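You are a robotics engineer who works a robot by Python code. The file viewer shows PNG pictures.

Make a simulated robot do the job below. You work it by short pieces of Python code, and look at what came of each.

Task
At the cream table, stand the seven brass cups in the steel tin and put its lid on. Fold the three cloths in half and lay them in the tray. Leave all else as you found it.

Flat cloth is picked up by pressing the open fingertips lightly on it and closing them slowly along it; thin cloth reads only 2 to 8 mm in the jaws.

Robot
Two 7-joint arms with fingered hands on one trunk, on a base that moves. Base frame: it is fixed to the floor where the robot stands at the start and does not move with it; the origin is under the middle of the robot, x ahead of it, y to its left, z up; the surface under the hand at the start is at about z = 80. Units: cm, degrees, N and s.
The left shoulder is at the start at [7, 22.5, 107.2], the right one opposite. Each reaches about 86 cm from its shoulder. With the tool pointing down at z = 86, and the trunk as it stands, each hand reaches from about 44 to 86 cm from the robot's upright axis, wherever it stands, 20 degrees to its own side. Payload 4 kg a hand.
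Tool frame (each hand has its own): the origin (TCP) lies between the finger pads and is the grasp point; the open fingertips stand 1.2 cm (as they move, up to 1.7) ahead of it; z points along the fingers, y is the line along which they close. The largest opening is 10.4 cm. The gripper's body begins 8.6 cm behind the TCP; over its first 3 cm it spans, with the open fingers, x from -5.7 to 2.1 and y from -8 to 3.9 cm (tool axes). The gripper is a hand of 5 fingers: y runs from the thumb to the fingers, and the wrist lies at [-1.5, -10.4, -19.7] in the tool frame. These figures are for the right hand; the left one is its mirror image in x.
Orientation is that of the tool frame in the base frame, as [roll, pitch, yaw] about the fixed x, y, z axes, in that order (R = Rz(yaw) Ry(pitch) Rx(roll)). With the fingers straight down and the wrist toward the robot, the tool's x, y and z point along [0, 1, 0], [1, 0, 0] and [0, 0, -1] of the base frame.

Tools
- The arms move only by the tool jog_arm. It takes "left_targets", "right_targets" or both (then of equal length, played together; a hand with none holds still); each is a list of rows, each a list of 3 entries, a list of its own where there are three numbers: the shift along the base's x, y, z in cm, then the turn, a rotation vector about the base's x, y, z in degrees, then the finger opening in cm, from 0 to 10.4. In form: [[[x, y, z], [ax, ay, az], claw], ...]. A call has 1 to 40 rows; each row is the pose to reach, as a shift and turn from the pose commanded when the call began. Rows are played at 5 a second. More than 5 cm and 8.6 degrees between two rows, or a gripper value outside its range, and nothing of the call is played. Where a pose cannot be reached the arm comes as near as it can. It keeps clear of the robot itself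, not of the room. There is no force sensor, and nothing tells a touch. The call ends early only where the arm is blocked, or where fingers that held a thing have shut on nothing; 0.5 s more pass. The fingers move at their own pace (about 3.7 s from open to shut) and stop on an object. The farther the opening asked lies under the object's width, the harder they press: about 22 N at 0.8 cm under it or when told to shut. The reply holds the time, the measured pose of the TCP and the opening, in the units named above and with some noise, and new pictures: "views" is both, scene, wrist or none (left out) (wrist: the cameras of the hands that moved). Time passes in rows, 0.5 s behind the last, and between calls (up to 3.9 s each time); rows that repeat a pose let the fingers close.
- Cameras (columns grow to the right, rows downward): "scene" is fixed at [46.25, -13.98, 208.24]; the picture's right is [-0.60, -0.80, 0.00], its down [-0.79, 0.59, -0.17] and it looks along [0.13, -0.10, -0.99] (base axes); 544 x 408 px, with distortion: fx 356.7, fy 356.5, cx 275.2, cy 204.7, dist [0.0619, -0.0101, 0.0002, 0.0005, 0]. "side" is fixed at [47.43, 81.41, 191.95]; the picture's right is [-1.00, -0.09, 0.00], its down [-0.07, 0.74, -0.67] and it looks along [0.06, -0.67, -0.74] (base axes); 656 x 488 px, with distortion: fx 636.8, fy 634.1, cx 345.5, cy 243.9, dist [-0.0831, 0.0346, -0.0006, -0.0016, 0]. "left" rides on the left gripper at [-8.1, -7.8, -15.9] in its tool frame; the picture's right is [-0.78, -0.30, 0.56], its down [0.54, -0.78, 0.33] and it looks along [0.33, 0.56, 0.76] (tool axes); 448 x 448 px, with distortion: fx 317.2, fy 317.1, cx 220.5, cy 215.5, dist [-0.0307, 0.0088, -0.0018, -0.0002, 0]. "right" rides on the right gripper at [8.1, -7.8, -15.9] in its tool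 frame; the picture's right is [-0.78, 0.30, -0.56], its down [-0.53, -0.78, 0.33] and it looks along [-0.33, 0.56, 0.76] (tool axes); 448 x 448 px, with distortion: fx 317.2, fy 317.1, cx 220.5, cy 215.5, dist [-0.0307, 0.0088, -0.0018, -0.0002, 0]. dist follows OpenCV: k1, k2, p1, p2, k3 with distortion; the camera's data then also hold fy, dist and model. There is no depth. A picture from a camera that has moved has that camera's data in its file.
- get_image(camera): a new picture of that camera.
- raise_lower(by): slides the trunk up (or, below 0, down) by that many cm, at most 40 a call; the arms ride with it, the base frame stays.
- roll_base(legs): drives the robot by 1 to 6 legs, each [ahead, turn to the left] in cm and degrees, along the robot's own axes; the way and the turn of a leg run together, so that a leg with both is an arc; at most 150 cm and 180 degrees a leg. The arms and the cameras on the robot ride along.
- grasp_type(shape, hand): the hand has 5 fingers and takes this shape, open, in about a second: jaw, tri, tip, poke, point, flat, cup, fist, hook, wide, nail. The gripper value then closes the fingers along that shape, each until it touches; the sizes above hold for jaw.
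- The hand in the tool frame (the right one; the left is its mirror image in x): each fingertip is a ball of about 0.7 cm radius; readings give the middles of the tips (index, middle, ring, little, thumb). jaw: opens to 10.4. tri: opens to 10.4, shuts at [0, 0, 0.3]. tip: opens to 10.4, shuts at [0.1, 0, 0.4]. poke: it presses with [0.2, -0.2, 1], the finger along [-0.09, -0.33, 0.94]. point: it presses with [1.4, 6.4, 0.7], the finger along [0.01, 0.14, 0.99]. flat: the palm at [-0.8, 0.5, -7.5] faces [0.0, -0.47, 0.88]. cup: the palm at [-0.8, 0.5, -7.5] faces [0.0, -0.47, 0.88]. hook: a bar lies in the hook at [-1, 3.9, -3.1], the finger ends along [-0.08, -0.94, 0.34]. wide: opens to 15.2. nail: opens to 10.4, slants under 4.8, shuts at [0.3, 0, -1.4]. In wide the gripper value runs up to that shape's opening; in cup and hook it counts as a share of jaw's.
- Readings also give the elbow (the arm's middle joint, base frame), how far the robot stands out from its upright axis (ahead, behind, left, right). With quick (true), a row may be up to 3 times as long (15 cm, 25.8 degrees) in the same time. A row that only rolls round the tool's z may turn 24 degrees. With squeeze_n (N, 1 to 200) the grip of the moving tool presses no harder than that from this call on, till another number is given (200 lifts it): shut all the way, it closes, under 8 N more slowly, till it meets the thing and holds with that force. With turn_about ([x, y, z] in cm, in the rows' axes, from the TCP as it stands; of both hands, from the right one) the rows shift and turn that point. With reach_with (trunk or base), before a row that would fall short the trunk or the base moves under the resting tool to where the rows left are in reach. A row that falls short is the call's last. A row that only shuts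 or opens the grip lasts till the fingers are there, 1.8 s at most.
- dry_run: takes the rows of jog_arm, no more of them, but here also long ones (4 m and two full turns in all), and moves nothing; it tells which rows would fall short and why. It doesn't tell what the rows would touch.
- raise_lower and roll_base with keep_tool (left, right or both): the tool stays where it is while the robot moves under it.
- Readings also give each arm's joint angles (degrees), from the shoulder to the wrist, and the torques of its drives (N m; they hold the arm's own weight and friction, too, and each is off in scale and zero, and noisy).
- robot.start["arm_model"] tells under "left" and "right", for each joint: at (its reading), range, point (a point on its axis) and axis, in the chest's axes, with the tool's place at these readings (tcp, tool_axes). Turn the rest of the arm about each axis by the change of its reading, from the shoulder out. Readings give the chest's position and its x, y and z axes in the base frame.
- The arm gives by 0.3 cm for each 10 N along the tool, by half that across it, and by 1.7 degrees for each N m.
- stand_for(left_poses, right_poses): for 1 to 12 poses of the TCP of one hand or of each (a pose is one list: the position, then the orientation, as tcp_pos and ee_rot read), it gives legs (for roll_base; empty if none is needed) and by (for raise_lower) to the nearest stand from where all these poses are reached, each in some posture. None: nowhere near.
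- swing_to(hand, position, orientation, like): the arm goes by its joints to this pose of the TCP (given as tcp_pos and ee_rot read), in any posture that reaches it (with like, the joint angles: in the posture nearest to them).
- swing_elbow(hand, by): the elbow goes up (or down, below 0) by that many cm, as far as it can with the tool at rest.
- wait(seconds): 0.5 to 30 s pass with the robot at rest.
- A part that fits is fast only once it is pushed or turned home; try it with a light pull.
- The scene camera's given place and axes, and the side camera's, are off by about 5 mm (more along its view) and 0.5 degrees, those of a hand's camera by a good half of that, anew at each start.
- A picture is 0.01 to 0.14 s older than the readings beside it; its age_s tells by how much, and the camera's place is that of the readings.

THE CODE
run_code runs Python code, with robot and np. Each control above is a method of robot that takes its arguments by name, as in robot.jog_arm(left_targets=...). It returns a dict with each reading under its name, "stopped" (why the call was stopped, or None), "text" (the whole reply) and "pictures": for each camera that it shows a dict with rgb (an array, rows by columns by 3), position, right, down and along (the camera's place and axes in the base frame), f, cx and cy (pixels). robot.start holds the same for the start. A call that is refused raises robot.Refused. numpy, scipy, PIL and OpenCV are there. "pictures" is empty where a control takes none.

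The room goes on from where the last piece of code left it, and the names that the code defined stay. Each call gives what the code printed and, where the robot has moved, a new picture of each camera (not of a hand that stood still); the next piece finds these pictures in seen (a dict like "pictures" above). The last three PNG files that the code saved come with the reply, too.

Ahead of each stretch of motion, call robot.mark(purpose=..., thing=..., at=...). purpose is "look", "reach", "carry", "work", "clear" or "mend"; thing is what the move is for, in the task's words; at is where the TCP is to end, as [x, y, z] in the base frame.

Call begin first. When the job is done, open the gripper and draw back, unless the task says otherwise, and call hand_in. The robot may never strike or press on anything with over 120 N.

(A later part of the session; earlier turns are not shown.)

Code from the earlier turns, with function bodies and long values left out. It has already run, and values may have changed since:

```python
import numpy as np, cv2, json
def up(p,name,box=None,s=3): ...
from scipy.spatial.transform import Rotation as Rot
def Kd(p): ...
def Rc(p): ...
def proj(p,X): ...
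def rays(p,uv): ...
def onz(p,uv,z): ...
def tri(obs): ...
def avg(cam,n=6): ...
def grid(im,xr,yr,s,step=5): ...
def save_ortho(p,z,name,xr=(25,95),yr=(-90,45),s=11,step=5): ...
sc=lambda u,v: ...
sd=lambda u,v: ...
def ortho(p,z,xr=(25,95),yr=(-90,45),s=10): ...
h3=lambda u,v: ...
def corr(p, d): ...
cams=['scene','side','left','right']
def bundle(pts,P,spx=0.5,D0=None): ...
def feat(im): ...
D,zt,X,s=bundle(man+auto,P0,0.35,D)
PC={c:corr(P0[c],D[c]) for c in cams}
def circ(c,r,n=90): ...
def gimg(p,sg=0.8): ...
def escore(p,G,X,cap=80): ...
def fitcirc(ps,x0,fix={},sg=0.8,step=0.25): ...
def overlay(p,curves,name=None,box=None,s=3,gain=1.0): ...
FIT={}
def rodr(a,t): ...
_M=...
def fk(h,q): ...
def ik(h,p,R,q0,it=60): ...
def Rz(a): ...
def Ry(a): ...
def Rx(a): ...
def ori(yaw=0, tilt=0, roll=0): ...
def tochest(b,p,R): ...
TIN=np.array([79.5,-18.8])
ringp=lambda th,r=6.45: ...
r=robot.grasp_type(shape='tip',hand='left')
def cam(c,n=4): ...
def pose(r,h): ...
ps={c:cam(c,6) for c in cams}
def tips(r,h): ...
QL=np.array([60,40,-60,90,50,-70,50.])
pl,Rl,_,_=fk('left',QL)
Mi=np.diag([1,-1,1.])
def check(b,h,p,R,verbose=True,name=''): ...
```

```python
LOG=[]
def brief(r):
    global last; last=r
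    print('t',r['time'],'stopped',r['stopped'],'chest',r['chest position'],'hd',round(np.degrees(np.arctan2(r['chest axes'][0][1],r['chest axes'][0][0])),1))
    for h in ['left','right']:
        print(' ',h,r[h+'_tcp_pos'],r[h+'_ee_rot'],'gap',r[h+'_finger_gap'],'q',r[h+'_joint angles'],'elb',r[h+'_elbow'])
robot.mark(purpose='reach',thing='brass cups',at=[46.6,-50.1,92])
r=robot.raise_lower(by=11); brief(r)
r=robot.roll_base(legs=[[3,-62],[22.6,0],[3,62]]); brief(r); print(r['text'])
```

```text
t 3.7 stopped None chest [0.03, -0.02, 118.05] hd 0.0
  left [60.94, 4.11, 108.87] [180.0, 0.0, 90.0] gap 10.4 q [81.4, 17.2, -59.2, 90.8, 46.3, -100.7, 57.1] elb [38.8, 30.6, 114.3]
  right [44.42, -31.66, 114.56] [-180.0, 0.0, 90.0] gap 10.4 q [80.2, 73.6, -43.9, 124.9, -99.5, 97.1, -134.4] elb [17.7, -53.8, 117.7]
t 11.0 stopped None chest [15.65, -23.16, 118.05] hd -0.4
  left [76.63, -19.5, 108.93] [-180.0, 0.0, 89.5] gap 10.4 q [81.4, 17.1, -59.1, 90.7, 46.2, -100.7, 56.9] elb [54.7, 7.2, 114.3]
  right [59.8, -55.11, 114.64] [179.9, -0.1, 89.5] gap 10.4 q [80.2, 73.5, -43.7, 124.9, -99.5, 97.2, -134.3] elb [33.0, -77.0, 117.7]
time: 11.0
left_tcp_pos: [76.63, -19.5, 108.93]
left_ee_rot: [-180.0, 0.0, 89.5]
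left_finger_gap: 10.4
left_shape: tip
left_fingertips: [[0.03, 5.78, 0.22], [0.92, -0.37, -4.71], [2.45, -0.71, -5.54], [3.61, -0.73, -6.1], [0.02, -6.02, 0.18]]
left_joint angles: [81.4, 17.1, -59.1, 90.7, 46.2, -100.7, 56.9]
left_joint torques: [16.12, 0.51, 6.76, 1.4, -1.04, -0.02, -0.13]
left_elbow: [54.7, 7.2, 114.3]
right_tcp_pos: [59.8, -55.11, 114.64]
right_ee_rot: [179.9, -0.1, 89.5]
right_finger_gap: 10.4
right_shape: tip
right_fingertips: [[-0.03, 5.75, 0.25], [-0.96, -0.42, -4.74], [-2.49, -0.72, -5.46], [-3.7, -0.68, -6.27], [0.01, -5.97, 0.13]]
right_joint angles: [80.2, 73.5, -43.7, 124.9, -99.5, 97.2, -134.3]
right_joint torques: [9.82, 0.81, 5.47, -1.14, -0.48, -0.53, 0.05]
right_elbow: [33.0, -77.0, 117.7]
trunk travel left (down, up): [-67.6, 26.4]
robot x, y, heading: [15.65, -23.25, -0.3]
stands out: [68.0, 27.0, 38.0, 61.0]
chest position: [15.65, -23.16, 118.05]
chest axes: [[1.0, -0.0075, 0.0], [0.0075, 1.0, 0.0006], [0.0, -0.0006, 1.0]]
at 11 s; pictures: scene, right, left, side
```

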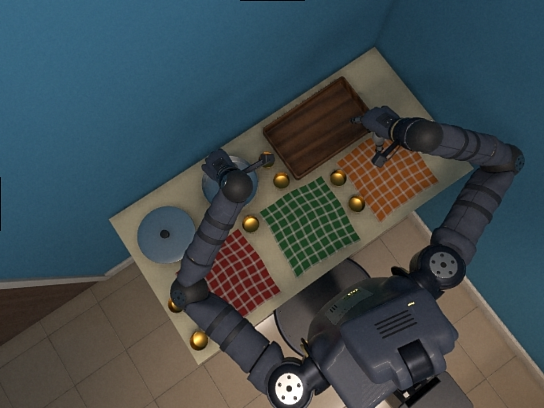

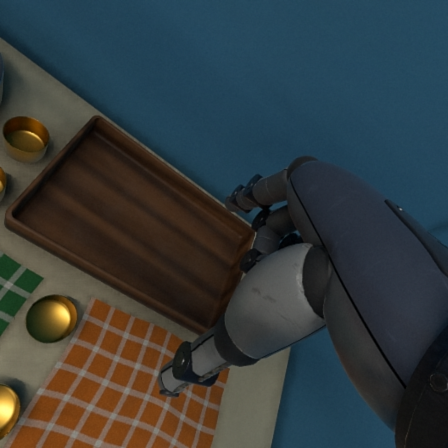

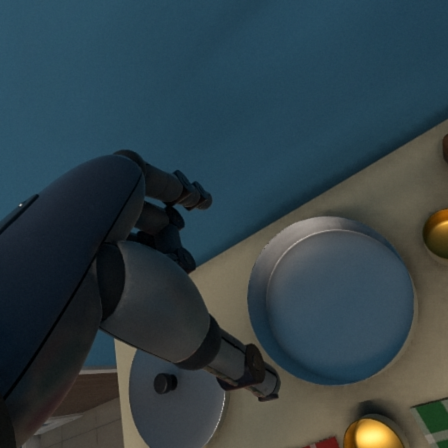

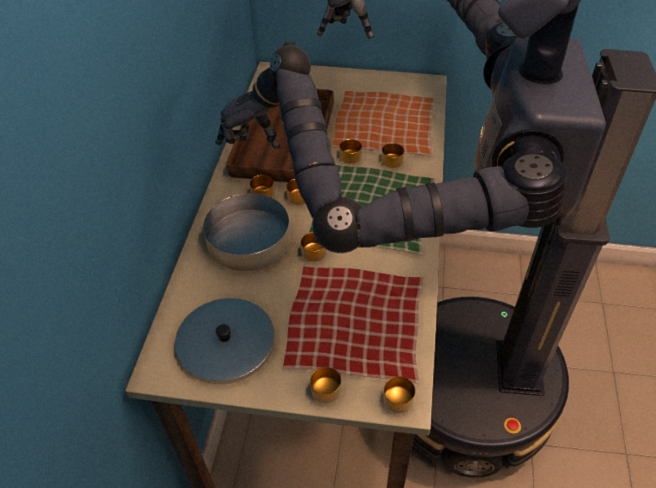

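```python
P1={c:avg(c,8) for c in cams}
PC1={c:corr(P1[c],D[c]) for c in cams}
print('tin by left only',fitcirc([PC1['left']],FIT['tin'],{2:85.8}))
print('tin by right0 only',fitcirc([PC['right']],FIT['tin'],{2:85.8}))
print('tin by left0 only',fitcirc([PC['left']],FIT['tin'],{2:85.8,3:9.9}))
print('tin side',fitcirc([PC1['side']],FIT['tin'],{2:85.8}))
print('c1',fitcirc([PC1['scene'],PC1['side']],[42.5,20.3,84.1,2.9],{2:84.1}))
for k in ['c5','c6']:
    print(k,FIT[k],fitcirc([PC1['right']],FIT[k],{2:84.1}))
cur=[circ(v[:3],v[3],40 if v[3]<5 else 100) for v in FIT.values()]
overlay(PC1['left'],cur,'a.png',(110,180,448,448),4,1.6);overlay(PC1['right'],cur,'b.png',(0,80,300,448),4,1.8);
```

```text
tin by left only (array([ 79.41, -18.67,  85.8 ,   9.89]), np.float64(0.887509277698055))
tin by right0 only (array([ 79.43, -18.82,  85.8 ,   9.84]), np.float64(0.85726854131319))
tin by left0 only (array([ 79.45, -18.77,  85.8 ,   9.9 ]), np.float64(0.36502460947788007))
tin side (array([ 79.45, -19.05,  85.8 ,   9.92]), np.float64(0.8425954205140229))
c1 (array([42.31, 20.51, 84.1 ,  2.87]), np.float64(0.9653240997172718))
c5 [ 78.79 -34.52  84.16   2.91] (array([ 78.74, -34.49,  84.1 ,   2.93]), np.float64(0.88917220053941))
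c6 [ 58.01 -50.76  84.27   2.84] (array([ 57.86, -50.92,  84.1 ,   2.94]), np.float64(0.9771855147842088))
at 11 s; pictures: a.png, b.png
```

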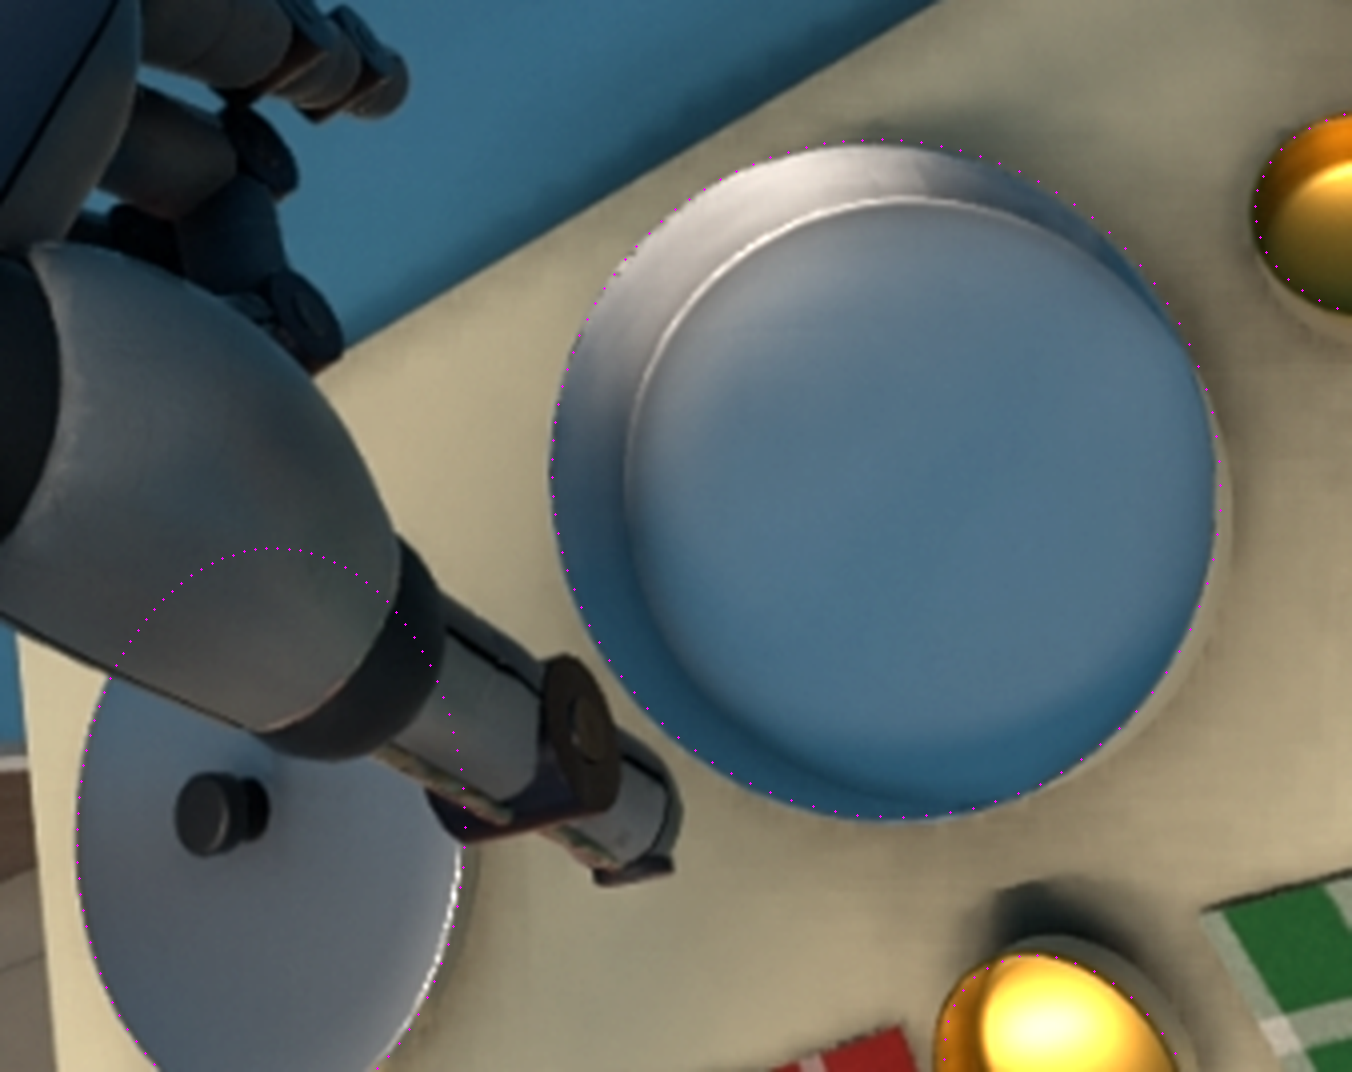

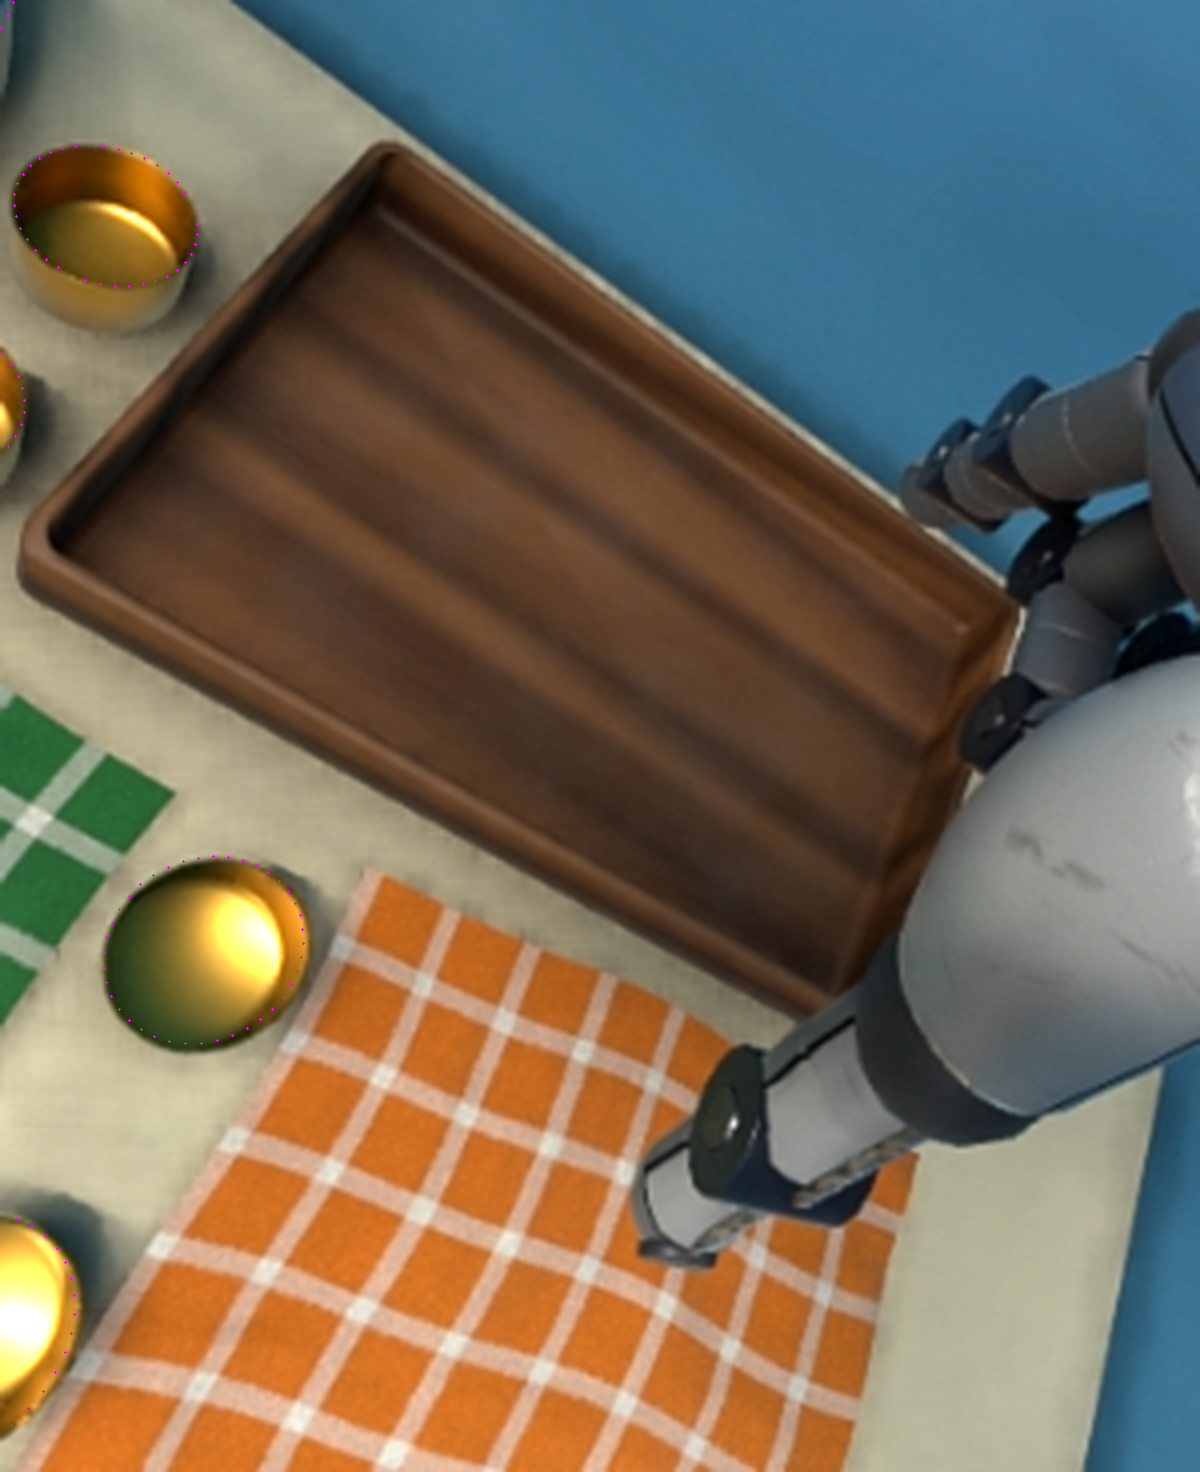

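```python
TIN=np.array([79.43,-18.77]); RIN=9.85; RC=2.97; RING=6.42
CUP={'c1':[42.31,20.51],'c2':[56.6,19.72],'c3':[63.3,-16.0],'c4':[69.35,-34.2],'c5':[78.76,-34.5],'c6':[57.9,-50.85],'c7':[46.6,-50.12]}
ringp=lambda th,r=RING:TIN+r*np.array([np.cos(np.radians(th)),np.sin(np.radians(th))])
CMD={}
def sync(r,hs=('left','right')):
    for h in hs:
        p,R=pose(r,h); CMD[h]=dict(p=p,R=R,g=CMD.get(h,{}).get('g',10.4))
sync(last)
def W(p,R=None,g=None,v=4.6,rad=3.0): return dict(p=np.array(p,float),R=R,g=g,v=v,rad=rad)
def plan(h,wps,start=None,acc=1.6,wmax=8.0):
    """flowing path through waypoints; returns list of (p,R,g), one per row"""
    st=start or CMD[h]
    Ps=[np.array(st['p'])];Rs=[st['R']];Gs=[st['g']]
    for w in wps:
        Ps.append(w['p']);Rs.append(Rs[-1] if w['R'] is None else w['R']);Gs.append(Gs[-1] if w['g'] is None else w['g'])
    n=len(wps)
    Y=np.array([np.r_[Ps[i],np.degrees(Rot.from_matrix(Rs[i]@Rs[0].T).as_rotvec()),Gs[i]] for i in range(n+1)])
    L=[max(np.linalg.norm(Y[i+1,:3]-Y[i,:3]),np.linalg.norm(Y[i+1,3:6]-Y[i,3:6])*0.3,1e-3) for i in range(n)]
    pts=[Y[0]];vs=[wps[0]['v']]
    for i in range(n):
        if i<n-1:
            rad=min(wps[i]['rad'],L[i]*(0.5 if i>0 else 0.9),L[i+1]*(0.5 if i<n-2 else 0.9))
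            a=Y[i+1]+(Y[i]-Y[i+1])*rad/L[i]; b=Y[i+1]+(Y[i+2]-Y[i+1])*rad/L[i+1]
        else: a=Y[i+1]
        s0=pts[-1]
        for t in np.linspace(0,1,60)[1:]: pts.append(s0+(a-s0)*t);vs.append(wps[i]['v'])
        if i<n-1:
            for t in np.linspace(0,1,30)[1:]: pts.append((1-t)**2*a+2*t*(1-t)*Y[i+1]+t*t*b);vs.append(wps[i]['v']*(1-t)+wps[i+1]['v']*t)
    pts=np.array(pts);vs=np.array(vs)
    dd=np.diff(pts,axis=0); ds=np.maximum(np.maximum(np.linalg.norm(dd[:,:3],axis=1),np.linalg.norm(dd[:,3:6],axis=1)*4.6/wmax),1e-6)
    v=vs.copy();v[0]=min(v[0],0.7);v[-1]=min(v[-1],0.4)
    for i in range(1,len(v)): v[i]=min(v[i],np.sqrt(v[i-1]**2+2*acc*ds[i-1]))
    for i in range(len(v)-2,-1,-1): v[i]=min(v[i],np.sqrt(v[i+1]**2+2*acc*ds[i]))
    T=np.r_[0,np.cumsum(2*ds/(v[1:]+v[:-1]))]; N=max(1,int(np.ceil(T[-1])))
    out=[]
    for k in range(1,N+1):
        y=np.array([np.interp(T[-1]*k/N,T,pts[:,j]) for j in range(7)])
        out.append((y[:3],Rot.from_rotvec(np.radians(y[3:6])).as_matrix()@Rs[0],float(y[6])))
    return out
def endof(pl): return dict(p=pl[-1][0],R=pl[-1][1],g=pl[-1][2])
def torows(h,pl):
    c=CMD[h]
    return [[[round(float(a),3) for a in p-c['p']],[round(float(a),3) for a in np.degrees(Rot.from_matrix(R@c['R'].T).as_rotvec())],round(g,2)] for p,R,g in pl]
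def pad(pls,late=()):
    N=max(len(p) for p in pls.values());o={}
    for h,p in pls.items():
        o[h]=([(CMD[h]['p'],CMD[h]['R'],CMD[h]['g'])]*(N-len(p))+p) if h in late else p+[p[-1]]*(N-len(p))
    return o
def dry(late=(),**pls):
    pls=pad(pls,late); r=robot.dry_run(**{h+'_targets':torows(h,p) for h,p in pls.items()}); print('dry:',r['text'][:700]); return r
def run(late=(),kw={},**pls):
    pls=pad(pls,late)
    r=robot.jog_arm(**{h+'_targets':torows(h,p) for h,p in pls.items()},**kw)
    for h,p in pls.items():
        CMD[h]=endof(p)
        pm,Rm=pose(r,h); e=pm-CMD[h]['p']; ea=np.degrees(Rot.from_matrix(Rm@CMD[h]['R'].T).as_rotvec())
        print(f"t {r['time']} rows {len(p)} {h} at",pm,'err',e,ea,'gap',r[h+'_finger_gap'],'q',np.round(r[h+'_joint angles']),'elbz',r[h+'_elbow'][2])
    global last; last=r
    if r['stopped']:
        print('STOPPED',r['stopped']); print(r['text']); sync(r,list(pls)); raise RuntimeError('stopped')
    return r
def grip(h,g,n=1): return [(CMD[h]['p'],CMD[h]['R'],g)]*n
def eul(R): return [float(a) for a in Rot.from_matrix(R).as_euler('xyz',degrees=True)]
def clear(c,yaw,e,others,th):
    u=np.array([np.cos(np.radians(yaw)),np.sin(np.radians(yaw))]);nrm=np.array([-u[1],u[0]])
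    if nrm@(c-TIN)<0: nrm=-nrm
    out=[]
    for s in (1,-1):
        f=c+e*nrm+s*u*(np.sqrt((RC+.7)**2-e*e)+.35)
        out.append((min([np.linalg.norm(f-o)-RC-.7 for o in others]),RIN-np.linalg.norm(f+s*u*.4-TIN)-.8))
    return np.round(out,2).ravel()
oth=[TIN]
for th,y0 in [(330,60),(30,-60),(270,0),(210,-60),(90,0),(150,60)]:
    for dy,e in [(0,0),(8,0),(-8,0),(0,.45)]:
        print(th,y0+dy,e,clear(ringp(th),y0+dy,e,oth,th))
    oth.append(ringp(th))
b=(15.65,-23.16,-0.4,10.85)
qe,_,_=check(b,'right',[57.9,-50.85,97],ori(55))
q0=np.array(last['right_joint angles'])
for t in np.linspace(0,1,9):
    p,R,Ps,_=fk('right',q0+(qe-q0)*t); o=np.array(last['chest position']); print(p+o,R[:,2],'cam',p+o+R@[8.1,-7.8,-15.9],'elb',Ps[3]+o)
```

```text
330 60 0 [3.9  1.26 3.9  1.26]
330 68 0 [3.41 1.78 4.36 0.76]
330 52 0 [4.36 0.76 3.41 1.78]
330 60 0.45 [4.28 0.9  4.28 0.9 ]
30 -60 0 [-0.11  1.26  3.9   1.26]
30 -52 0 [0.42 0.76 3.41 1.78]
30 -68 0 [-0.58  1.78  4.36  0.76]
30 -60 0.45 [0.31 0.9  4.28 0.9 ]
270 0 0 [-0.11  1.26  3.9   1.26]
270 8 0 [-0.58  1.78  4.36  0.76]
270 -8 0 [0.42 0.76 3.41 1.78]
270 0 0.45 [0.31 0.9  4.28 0.9 ]
210 -60 0 [-0.11  1.26  3.9   1.26]
210 -52 0 [-0.58  1.78  4.36  0.76]
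210 -68 0 [0.42 0.76 3.41 1.78]
210 -60 0.45 [0.31 0.9  4.28 0.9 ]
90 0 0 [-0.11  1.26  3.9   1.26]
90 8 0 [0.42 0.76 3.41 1.78]
90 -8 0 [-0.58  1.78  4.36  0.76]
90 0 0.45 [0.31 0.9  4.28 0.9 ]
150 60 0 [-0.11  1.26 -0.11  1.26]
150 68 0 [ 0.42  0.76 -0.58  1.78]
150 52 0 [-0.58  1.78  0.42  0.76]
150 60 0.45 [0.31 0.9  0.31 0.9 ]
       right  err 0.0 d 34 margin 21@4 [ 52.  82. -52. 123.  98. -57. -19.] elbow [ 13. -55.  -3.]
[ 60.02 -54.71 114.69] [ 0.  0. -1.] cam [ 52.17 -46.64 130.58] elb [ 33.42 -76.89 117.67]
[ 56.51 -43.58 115.18] [-0.22  0.54 -0.82] cam [ 52.35 -46.28 134.02] elb [ 32.82 -77.08 117.13]
[ 53.5  -36.46 121.83] [-0.38  0.88 -0.27] cam [ 55.35 -49.27 136.38] elb [ 32.19 -77.26 116.65]
[ 55.4  -35.54 130.52] [-0.23  0.88  0.41] cam [ 60.16 -54.03 134.33] elb [ 31.54 -77.43 116.25]
[ 62.58 -39.96 134.78] [0.25 0.57 0.78] cam [ 63.45 -57.88 127.19] elb [ 30.87 -77.59 115.92]
[ 70.85 -46.46 130.4 ] [0.79 0.15 0.6 ] cam [ 62.38 -58.89 118.03] elb [ 30.2  -77.73 115.66]
[ 74.34 -51.32 118.55] [ 0.99 -0.13 -0.05] cam [ 57.16 -57.11 111.44] elb [ 29.52 -77.87 115.48]
[ 69.63 -52.47 105.13] [ 0.67 -0.16 -0.72] cam [ 50.88 -54.29 110.07] elb [ 28.85 -78.   115.37]
[ 58.09 -50.55  97.  ] [ 0.  0. -1.] cam [ 47.   -52.38 112.9 ] elb [ 28.19 -78.12 115.33]
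at 11 s; pictures: none, as the robot has not moved
```

```python
ZG=83.6
def P3(xy,z): return np.array([xy[0],xy[1],z],float)
c=CUP['c3']
robot.mark(purpose='reach',thing='brass cup',at=[c[0],c[1],ZG])
pl=plan('left',[W(P3(c,91),ori(-30),7.6,rad=4),W(P3(c,ZG),v=2.2)])
dry(left=pl)
r=run(left=pl)
print(r['left_fingertips'])
p=cam('left'); print(fitcirc([p],[c[0],c[1],84.1,2.95],{2:84.1,3:2.95}))
overlay(p,[circ(P3(c,84.1),2.97,60),tips(r,'left'),circ(P3(TIN,85.8),9.9,150)],'a.png',None,3,1.5);
```

```text
dry: every row is in reach
left fingertips at the last pose, as now bent (base frame): [[68.3, -18.8, 83.4], [63.4, -15.0, 88.3], [63.9, -13.4, 89.1], [64.4, -12.4, 89.7], [58.1, -12.9, 83.4]]
t 13.5 rows 10 left at [ 63.28 -15.99  83.56] err [-0.02  0.01 -0.04] [-0.14 -0.04 -0.2 ] gap 7.54 q [ 48.  40. -69. 118.  34. -68.  43.] elbz 100.8
[[-0.08, 4.52, 0.5], [0.92, -0.37, -4.71], [2.46, -0.72, -5.65], [3.66, -0.82, -6.16], [-0.03, -4.59, 0.33]]
(array([ 63.4 , -15.93,  84.1 ,   2.95]), np.float64(0.6501631735744803))
at 13 s; pictures: scene, left, side, a.png
```

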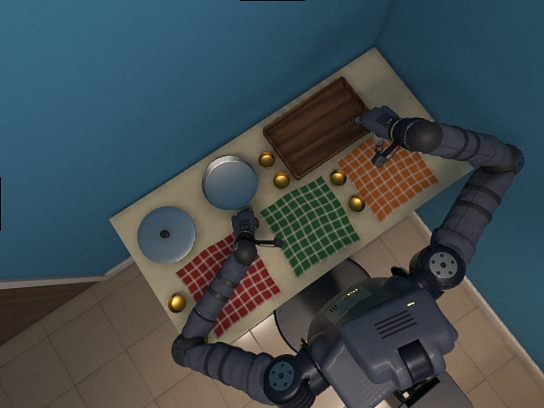

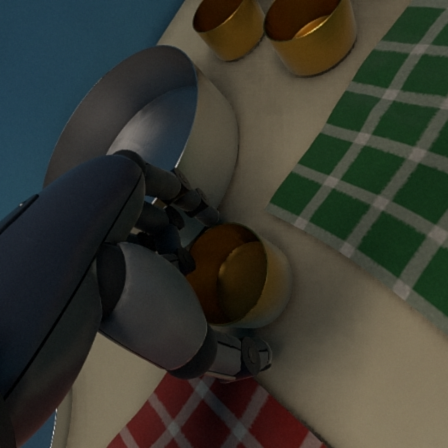

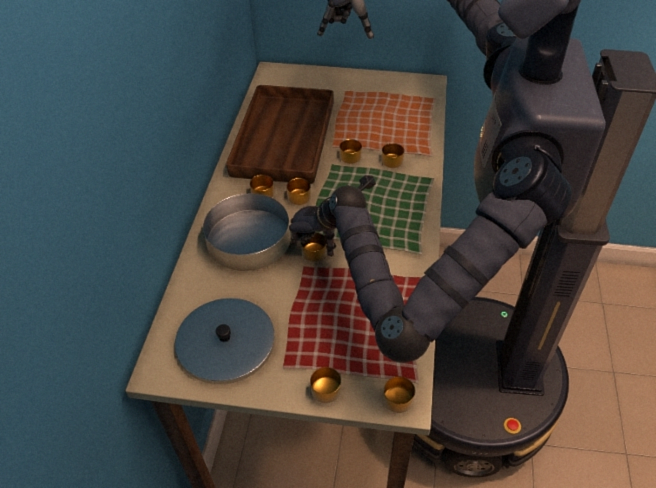

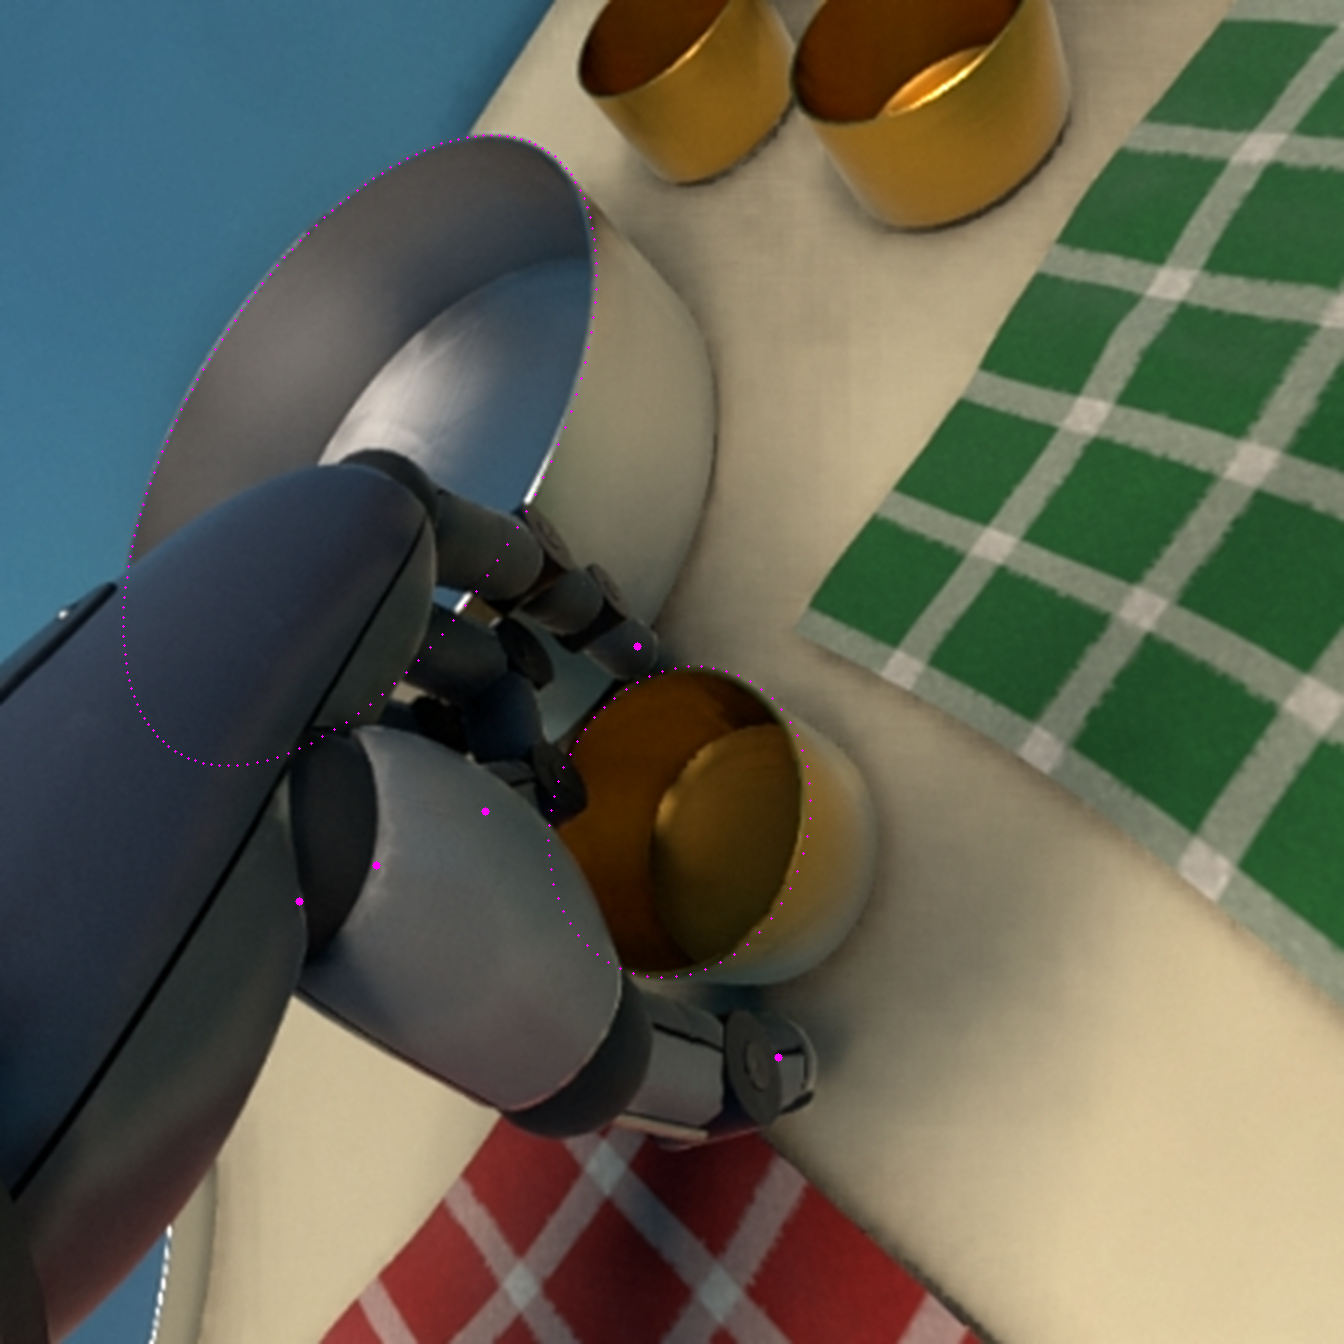

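```python
r=run(left=grip('left',4.8),kw=dict(squeeze_n=10))
print(r['left_fingertips'])
assert 5.3<r['left_finger_gap']<6.3
robot.mark(purpose='carry',thing='brass cup',at=[TIN[0],TIN[1],ZG+.25])
pl=plan('left',[W(P3(c,92.5),v=3,rad=1.8),W(P3(TIN,92.5),ori(-25),rad=2.5),W(P3(TIN,88.3),v=2)])
r=run(left=pl)
print(r['left_fingertips'])
p=cam('left'); f=fitcirc([p],[TIN[0],TIN[1],88.8,2.95],{3:2.95}); print(f)
overlay(p,[circ(P3(TIN,88.8),2.97,60),circ(P3(TIN,84.8),2.9,60),tips(r,'left'),circ(P3(TIN,85.8),9.9,150)],'a.png',None,3,1.8);
```

```text
t 14.8 rows 1 left at [ 63.3  -15.97  83.57] err [ 0.    0.03 -0.03] [-0.14 -0.04 -0.2 ] gap 5.23 q [ 48.  40. -69. 118.  34. -68.  43.] elbz 100.8
[[-0.08, 3.22, 0.39], [0.95, -0.44, -5.32], [2.51, -0.67, -6.11], [3.63, -0.7, -6.63], [-0.05, -3.62, 0.27]]
Traceback (most recent call last):
  File "code14", line 4, in <module>
    assert 5.3<r['left_finger_gap']<6.3
           ^^^^^^^^^^^^^^^^^^^^^^^^^^^^
AssertionError
at 15 s; pictures: scene, left, side
```

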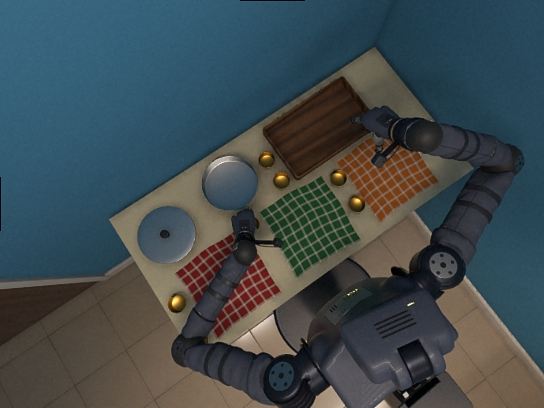

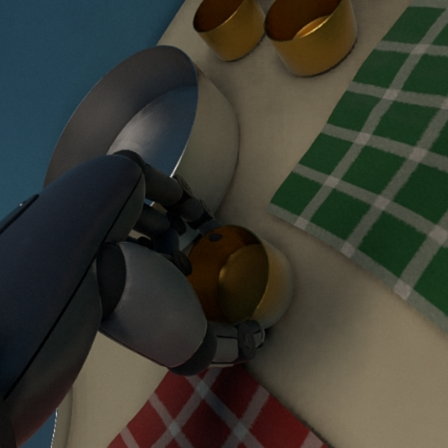

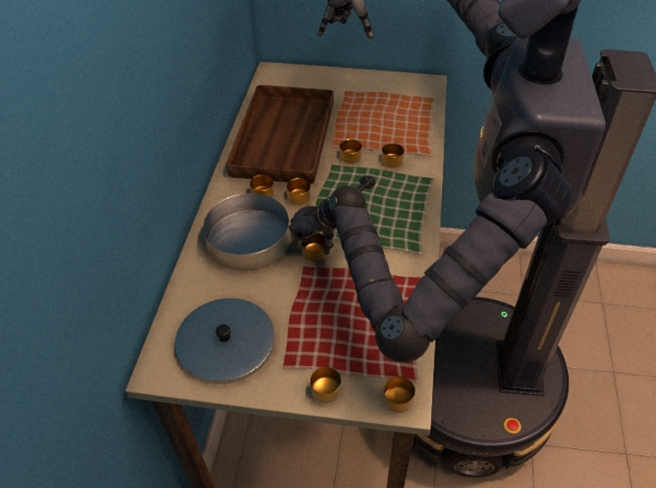

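```python
robot.mark(purpose='carry',thing='brass cup',at=[TIN[0],TIN[1],ZG+.25])
pl=plan('left',[W(P3(c,92.5),v=3,rad=1.8),W(P3(TIN,92.5),ori(-25),rad=2.5),W(P3(TIN,88.3),v=2)])
r=run(left=pl)
print(r['left_fingertips'])
p=cam('left'); f=fitcirc([p],[TIN[0],TIN[1],88.8,2.95],{3:2.95}); print(f)
overlay(p,[circ(P3(TIN,88.8),2.97,60),circ(P3(TIN,84.8),2.9,60),tips(r,'left'),circ(P3(TIN,85.8),9.9,150)],'a.png',None,3,1.8);
```

```text
t 17.1 rows 9 left at [ 79.45 -18.72  88.3 ] err [0.02 0.05 0.  ] [-0.  -0.   0.1] gap 5.21 q [ 62.  24. -66.  84.  45. -66.  31.] elbz 104.3
[[-0.08, 3.22, 0.39], [0.83, -0.29, -5.89], [2.47, -0.54, -6.48], [3.72, -0.58, -7.02], [-0.05, -3.62, 0.27]]
(array([ 79.66, -18.57,  88.5 ,   2.95]), np.float64(0.6215634179203339))
at 17 s; pictures: scene, left, side, a.png
```

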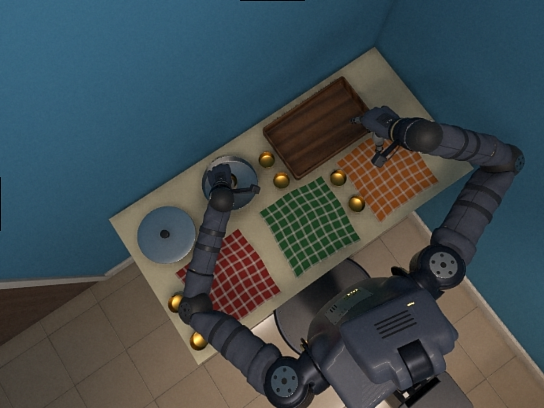

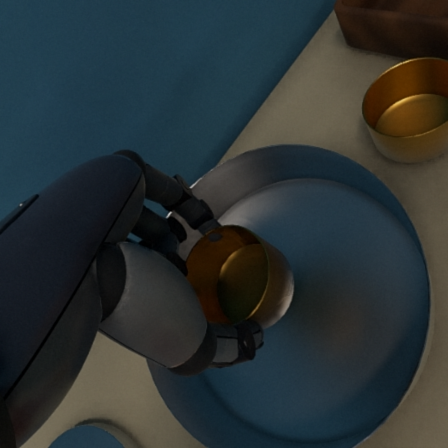

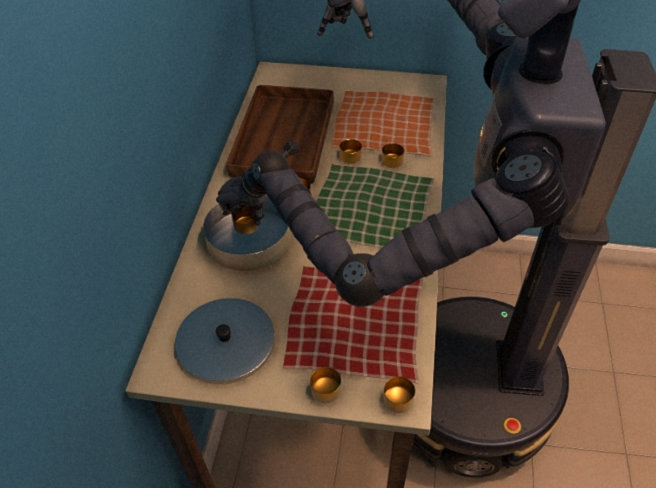

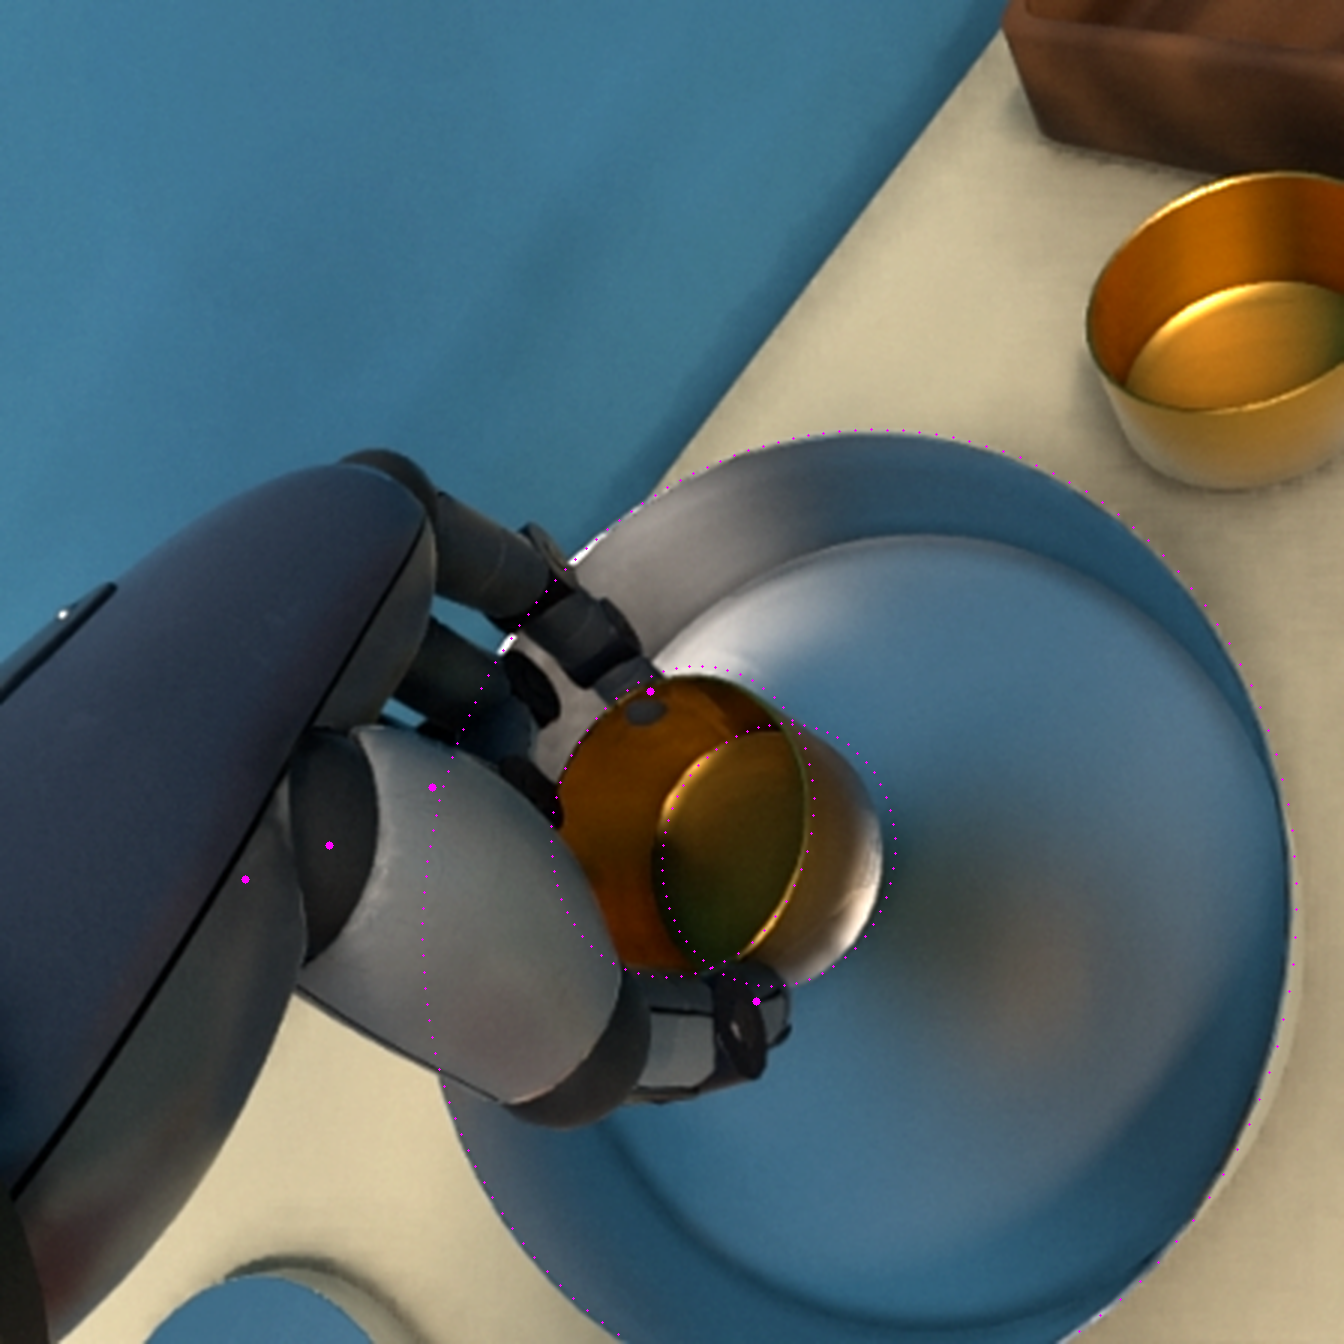

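```python
ZP=ZG+0.2
r=run(left=plan('left',[W(P3(TIN,ZP),v=2)]))
robot.mark(purpose='clear',thing='brass cup',at=[TIN[0],TIN[1],ZP])
r=run(left=grip('left',6.8))
print(r['left_fingertips'])
pA=cam('left',3)
c=CUP['c2']
robot.mark(purpose='reach',thing='brass cup',at=[c[0],c[1],ZG])
pl=plan('left',[W(P3(TIN,92),v=3,rad=3),W(P3(c,91),ori(-10),7.6,rad=4),W(P3(c,ZG),v=2.2)])
dry(left=pl); r=run(left=pl)
p=cam('left'); print(fitcirc([p],[c[0],c[1],84.1,2.9],{2:84.1,3:2.9}))
ps={k:cam(k) for k in ['scene','side']}
print('centre cup',fitcirc([pA],[TIN[0],TIN[1],84.3,2.9],{2:84.25,3:2.9}),fitcirc(list(ps.values()),[TIN[0],TIN[1],84.3,2.9],{3:2.9}))
overlay(p,[circ(P3(c,84.1),2.9,60),tips(r,'left'),circ([78.71,10.03,81.35],10.2,120)],'a.png',None,2,1.6);
overlay(pA,[circ(P3(TIN,84.25),2.9,60),circ(P3(TIN,85.8),9.9,150)],'b.png',None,2,1.6);
```

```text
code12:35: RuntimeWarning: divide by zero encountered in divide
  T=np.r_[0,np.cumsum(2*ds/(v[1:]+v[:-1]))]; N=max(1,int(np.ceil(T[-1])))
Traceback (most recent call last):
  File "code16", line 3, in <module>
    r=run(left=plan('left',[W(P3(TIN,ZP),v=2)]))
               ~~~~^^^^^^^^^^^^^^^^^^^^^^^^^^^^
  File "code12", line 35, in plan
    T=np.r_[0,np.cumsum(2*ds/(v[1:]+v[:-1]))]; N=max(1,int(np.ceil(T[-1])))
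                                                       ~~~^^^^^^^^^^^^^^^^
OverflowError: cannot convert float infinity to integer
at 17 s; pictures: none, as the robot has not moved
```

```python
def W(p,R=None,g=None,v=4.6,rad=3.0): return dict(p=np.array(p,float),R=R,g=g,v=float(v),rad=float(rad))
r=run(left=plan('left',[W(P3(TIN,ZP),v=2)]))
robot.mark(purpose='clear',thing='brass cup',at=[TIN[0],TIN[1],ZP])
r=run(left=grip('left',6.8))
print(r['left_fingertips'])
pA=cam('left',3)
c=CUP['c2']
robot.mark(purpose='reach',thing='brass cup',at=[c[0],c[1],ZG])
pl=plan('left',[W(P3(TIN,92),v=3,rad=3),W(P3(c,91),ori(-10),7.6,rad=4),W(P3(c,ZG),v=2.2)])
dry(left=pl); r=run(left=pl)
p=cam('left'); print(fitcirc([p],[c[0],c[1],84.1,2.9],{2:84.1,3:2.9}))
ps={k:cam(k) for k in ['scene','side']}
print('centre cup',fitcirc([pA],[TIN[0],TIN[1],84.3,2.9],{2:84.25,3:2.9}),fitcirc(list(ps.values()),[TIN[0],TIN[1],84.3,2.9],{3:2.9}))
overlay(p,[circ(P3(c,84.1),2.9,60),tips(r,'left'),circ([78.71,10.03,81.35],10.2,120)],'a.png',None,2,1.6);
overlay(pA,[circ(P3(TIN,84.25),2.9,60),circ(P3(TIN,85.8),9.9,150)],'b.png',None,2,1.6);
```

```text
t 18.1 rows 3 left at [ 79.45 -18.78  83.92] err [ 0.02 -0.01  0.12] [ 0.05 -0.13  0.1 ] gap 5.2 q [ 58.  22. -66.  81.  42. -61.  30.] elbz 102.4
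t 19.6 rows 1 left at [ 79.45 -18.77  83.82] err [0.02 0.   0.02] [-0.  -0.   0.1] gap 6.86 q [ 58.  22. -67.  80.  42. -61.  30.] elbz 102.4
[[-0.02, 4.06, 0.42], [0.91, -0.28, -4.82], [2.44, -0.65, -5.69], [3.61, -0.83, -6.21], [0.08, -4.23, 0.29]]
dry: every row is in reach
left fingertips at the last pose, as now bent (base frame): [[60.6, 19.1, 83.2], [56.5, 20.7, 88.4], [56.3, 22.4, 89.3], [56.4, 23.5, 89.8], [52.5, 20.5, 83.3]]
t 23.3 rows 16 left at [56.55 19.79 83.53] err [-0.05  0.07 -0.07] [-0.05  0.31 -0.1 ] gap 7.63 q [ 34.  97. -68. 117.  56. -23.  34.] elbz 120.5
(array([56.58, 19.61, 84.1 ,  2.9 ]), np.float64(0.757007118298099))
centre cup (array([ 79.48, -18.62,  84.25,   2.9 ]), np.float64(0.6423078824713477)) (array([ 79.33, -18.7 ,  84.5 ,   2.9 ]), np.float64(0.9842850434766934))
at 23 s; pictures: scene, left, side, a.png, b.png
```

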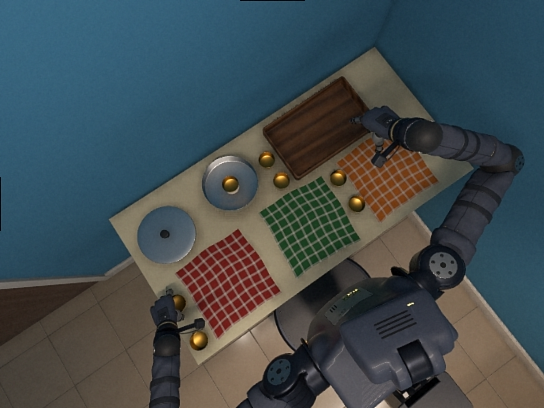

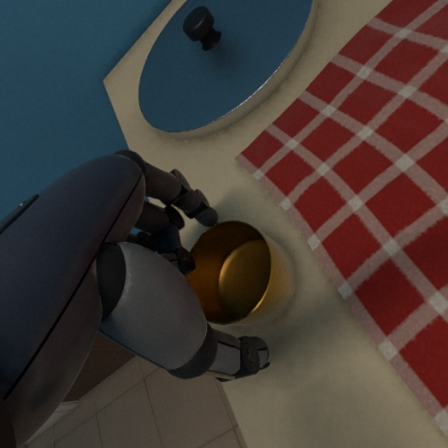

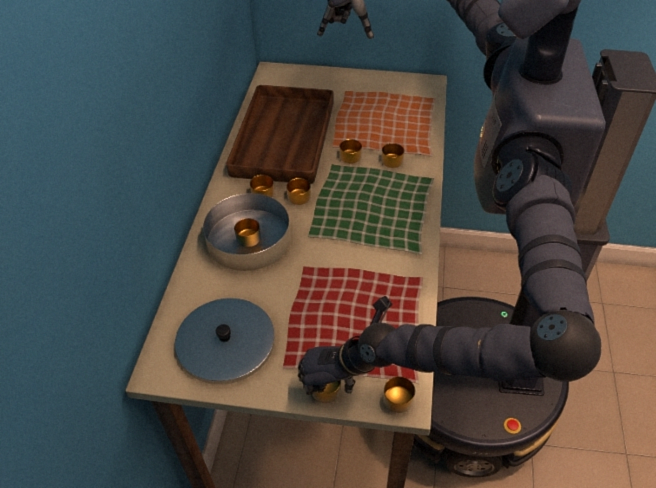

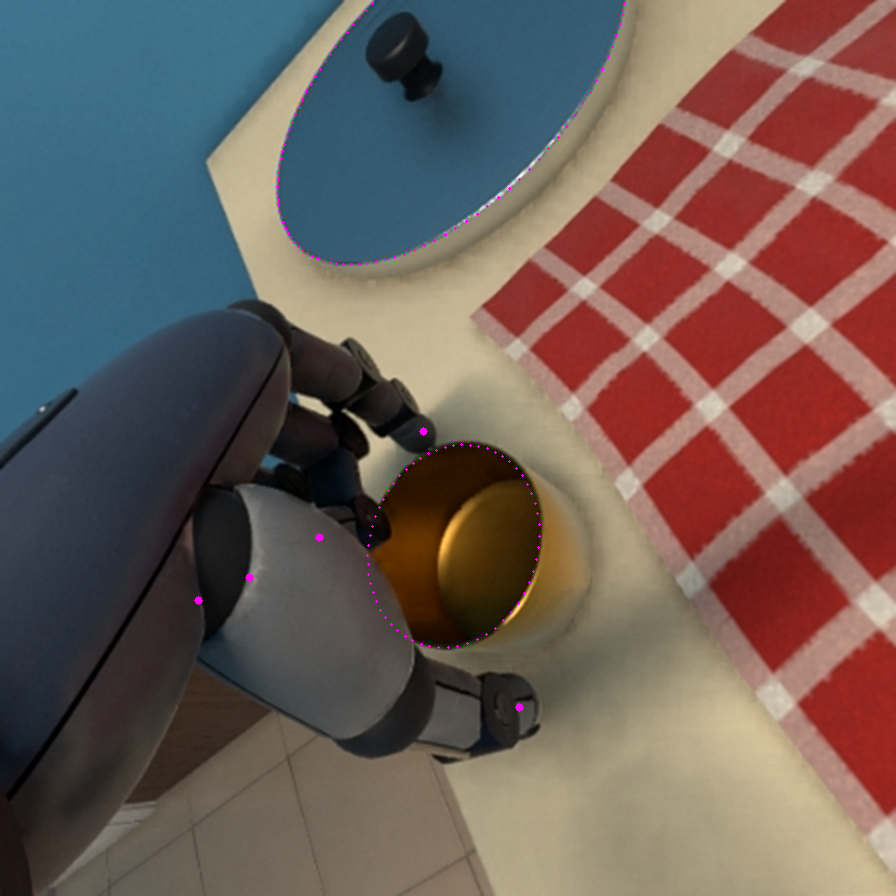

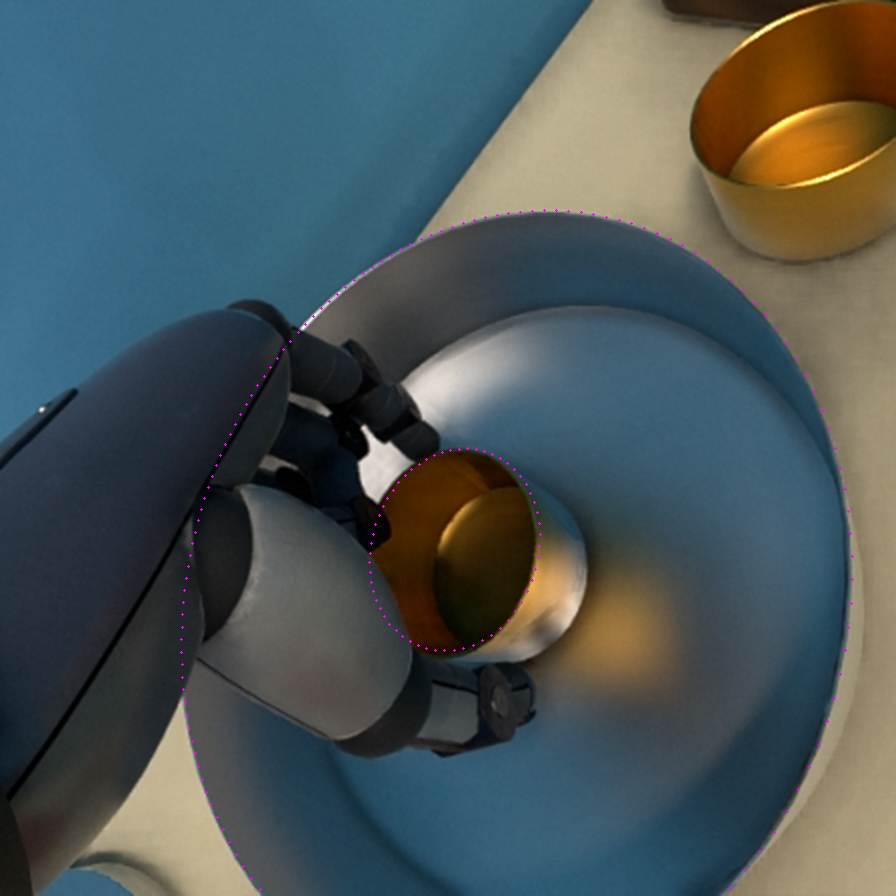

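```python
r=run(left=grip('left',4.8),kw=dict(squeeze_n=9))
c=CUP['c6']
robot.mark(purpose='reach',thing='brass cup',at=[c[0],c[1],ZG])
try:
    r=robot.swing_to(hand='right',position=[c[0],c[1],97],orientation=eul(ori(50)),like=[55,80,-55,123,92,-57,-12]); brief(r); sync(r,['right'])
except robot.Refused as e: print('refused',e)
```

```text
t 24.4 rows 1 left at [56.58 19.76 83.58] err [-0.02  0.04 -0.02] [-0.06  0.21 -0.1 ] gap 5.3 q [ 34.  97. -68. 117.  56. -23.  34.] elbz 120.4
t 29.4 stopped None chest [15.67, -23.09, 118.04] hd -0.5
  left [56.58, 19.76, 83.57] [-179.7, 0.1, 79.9] gap 5.26 q [33.7, 97.3, -67.8, 117.4, 55.8, -23.1, 33.7] elb [22.4, 32.3, 120.4]
  right [57.88, -50.89, 96.98] [-179.9, 0.1, 139.9] gap 10.4 q [52.8, 83.2, -53.2, 125.2, 93.5, -55.8, -11.8] elb [27.3, -78.3, 115.7]
at 29 s; pictures: scene, right, left, side
```

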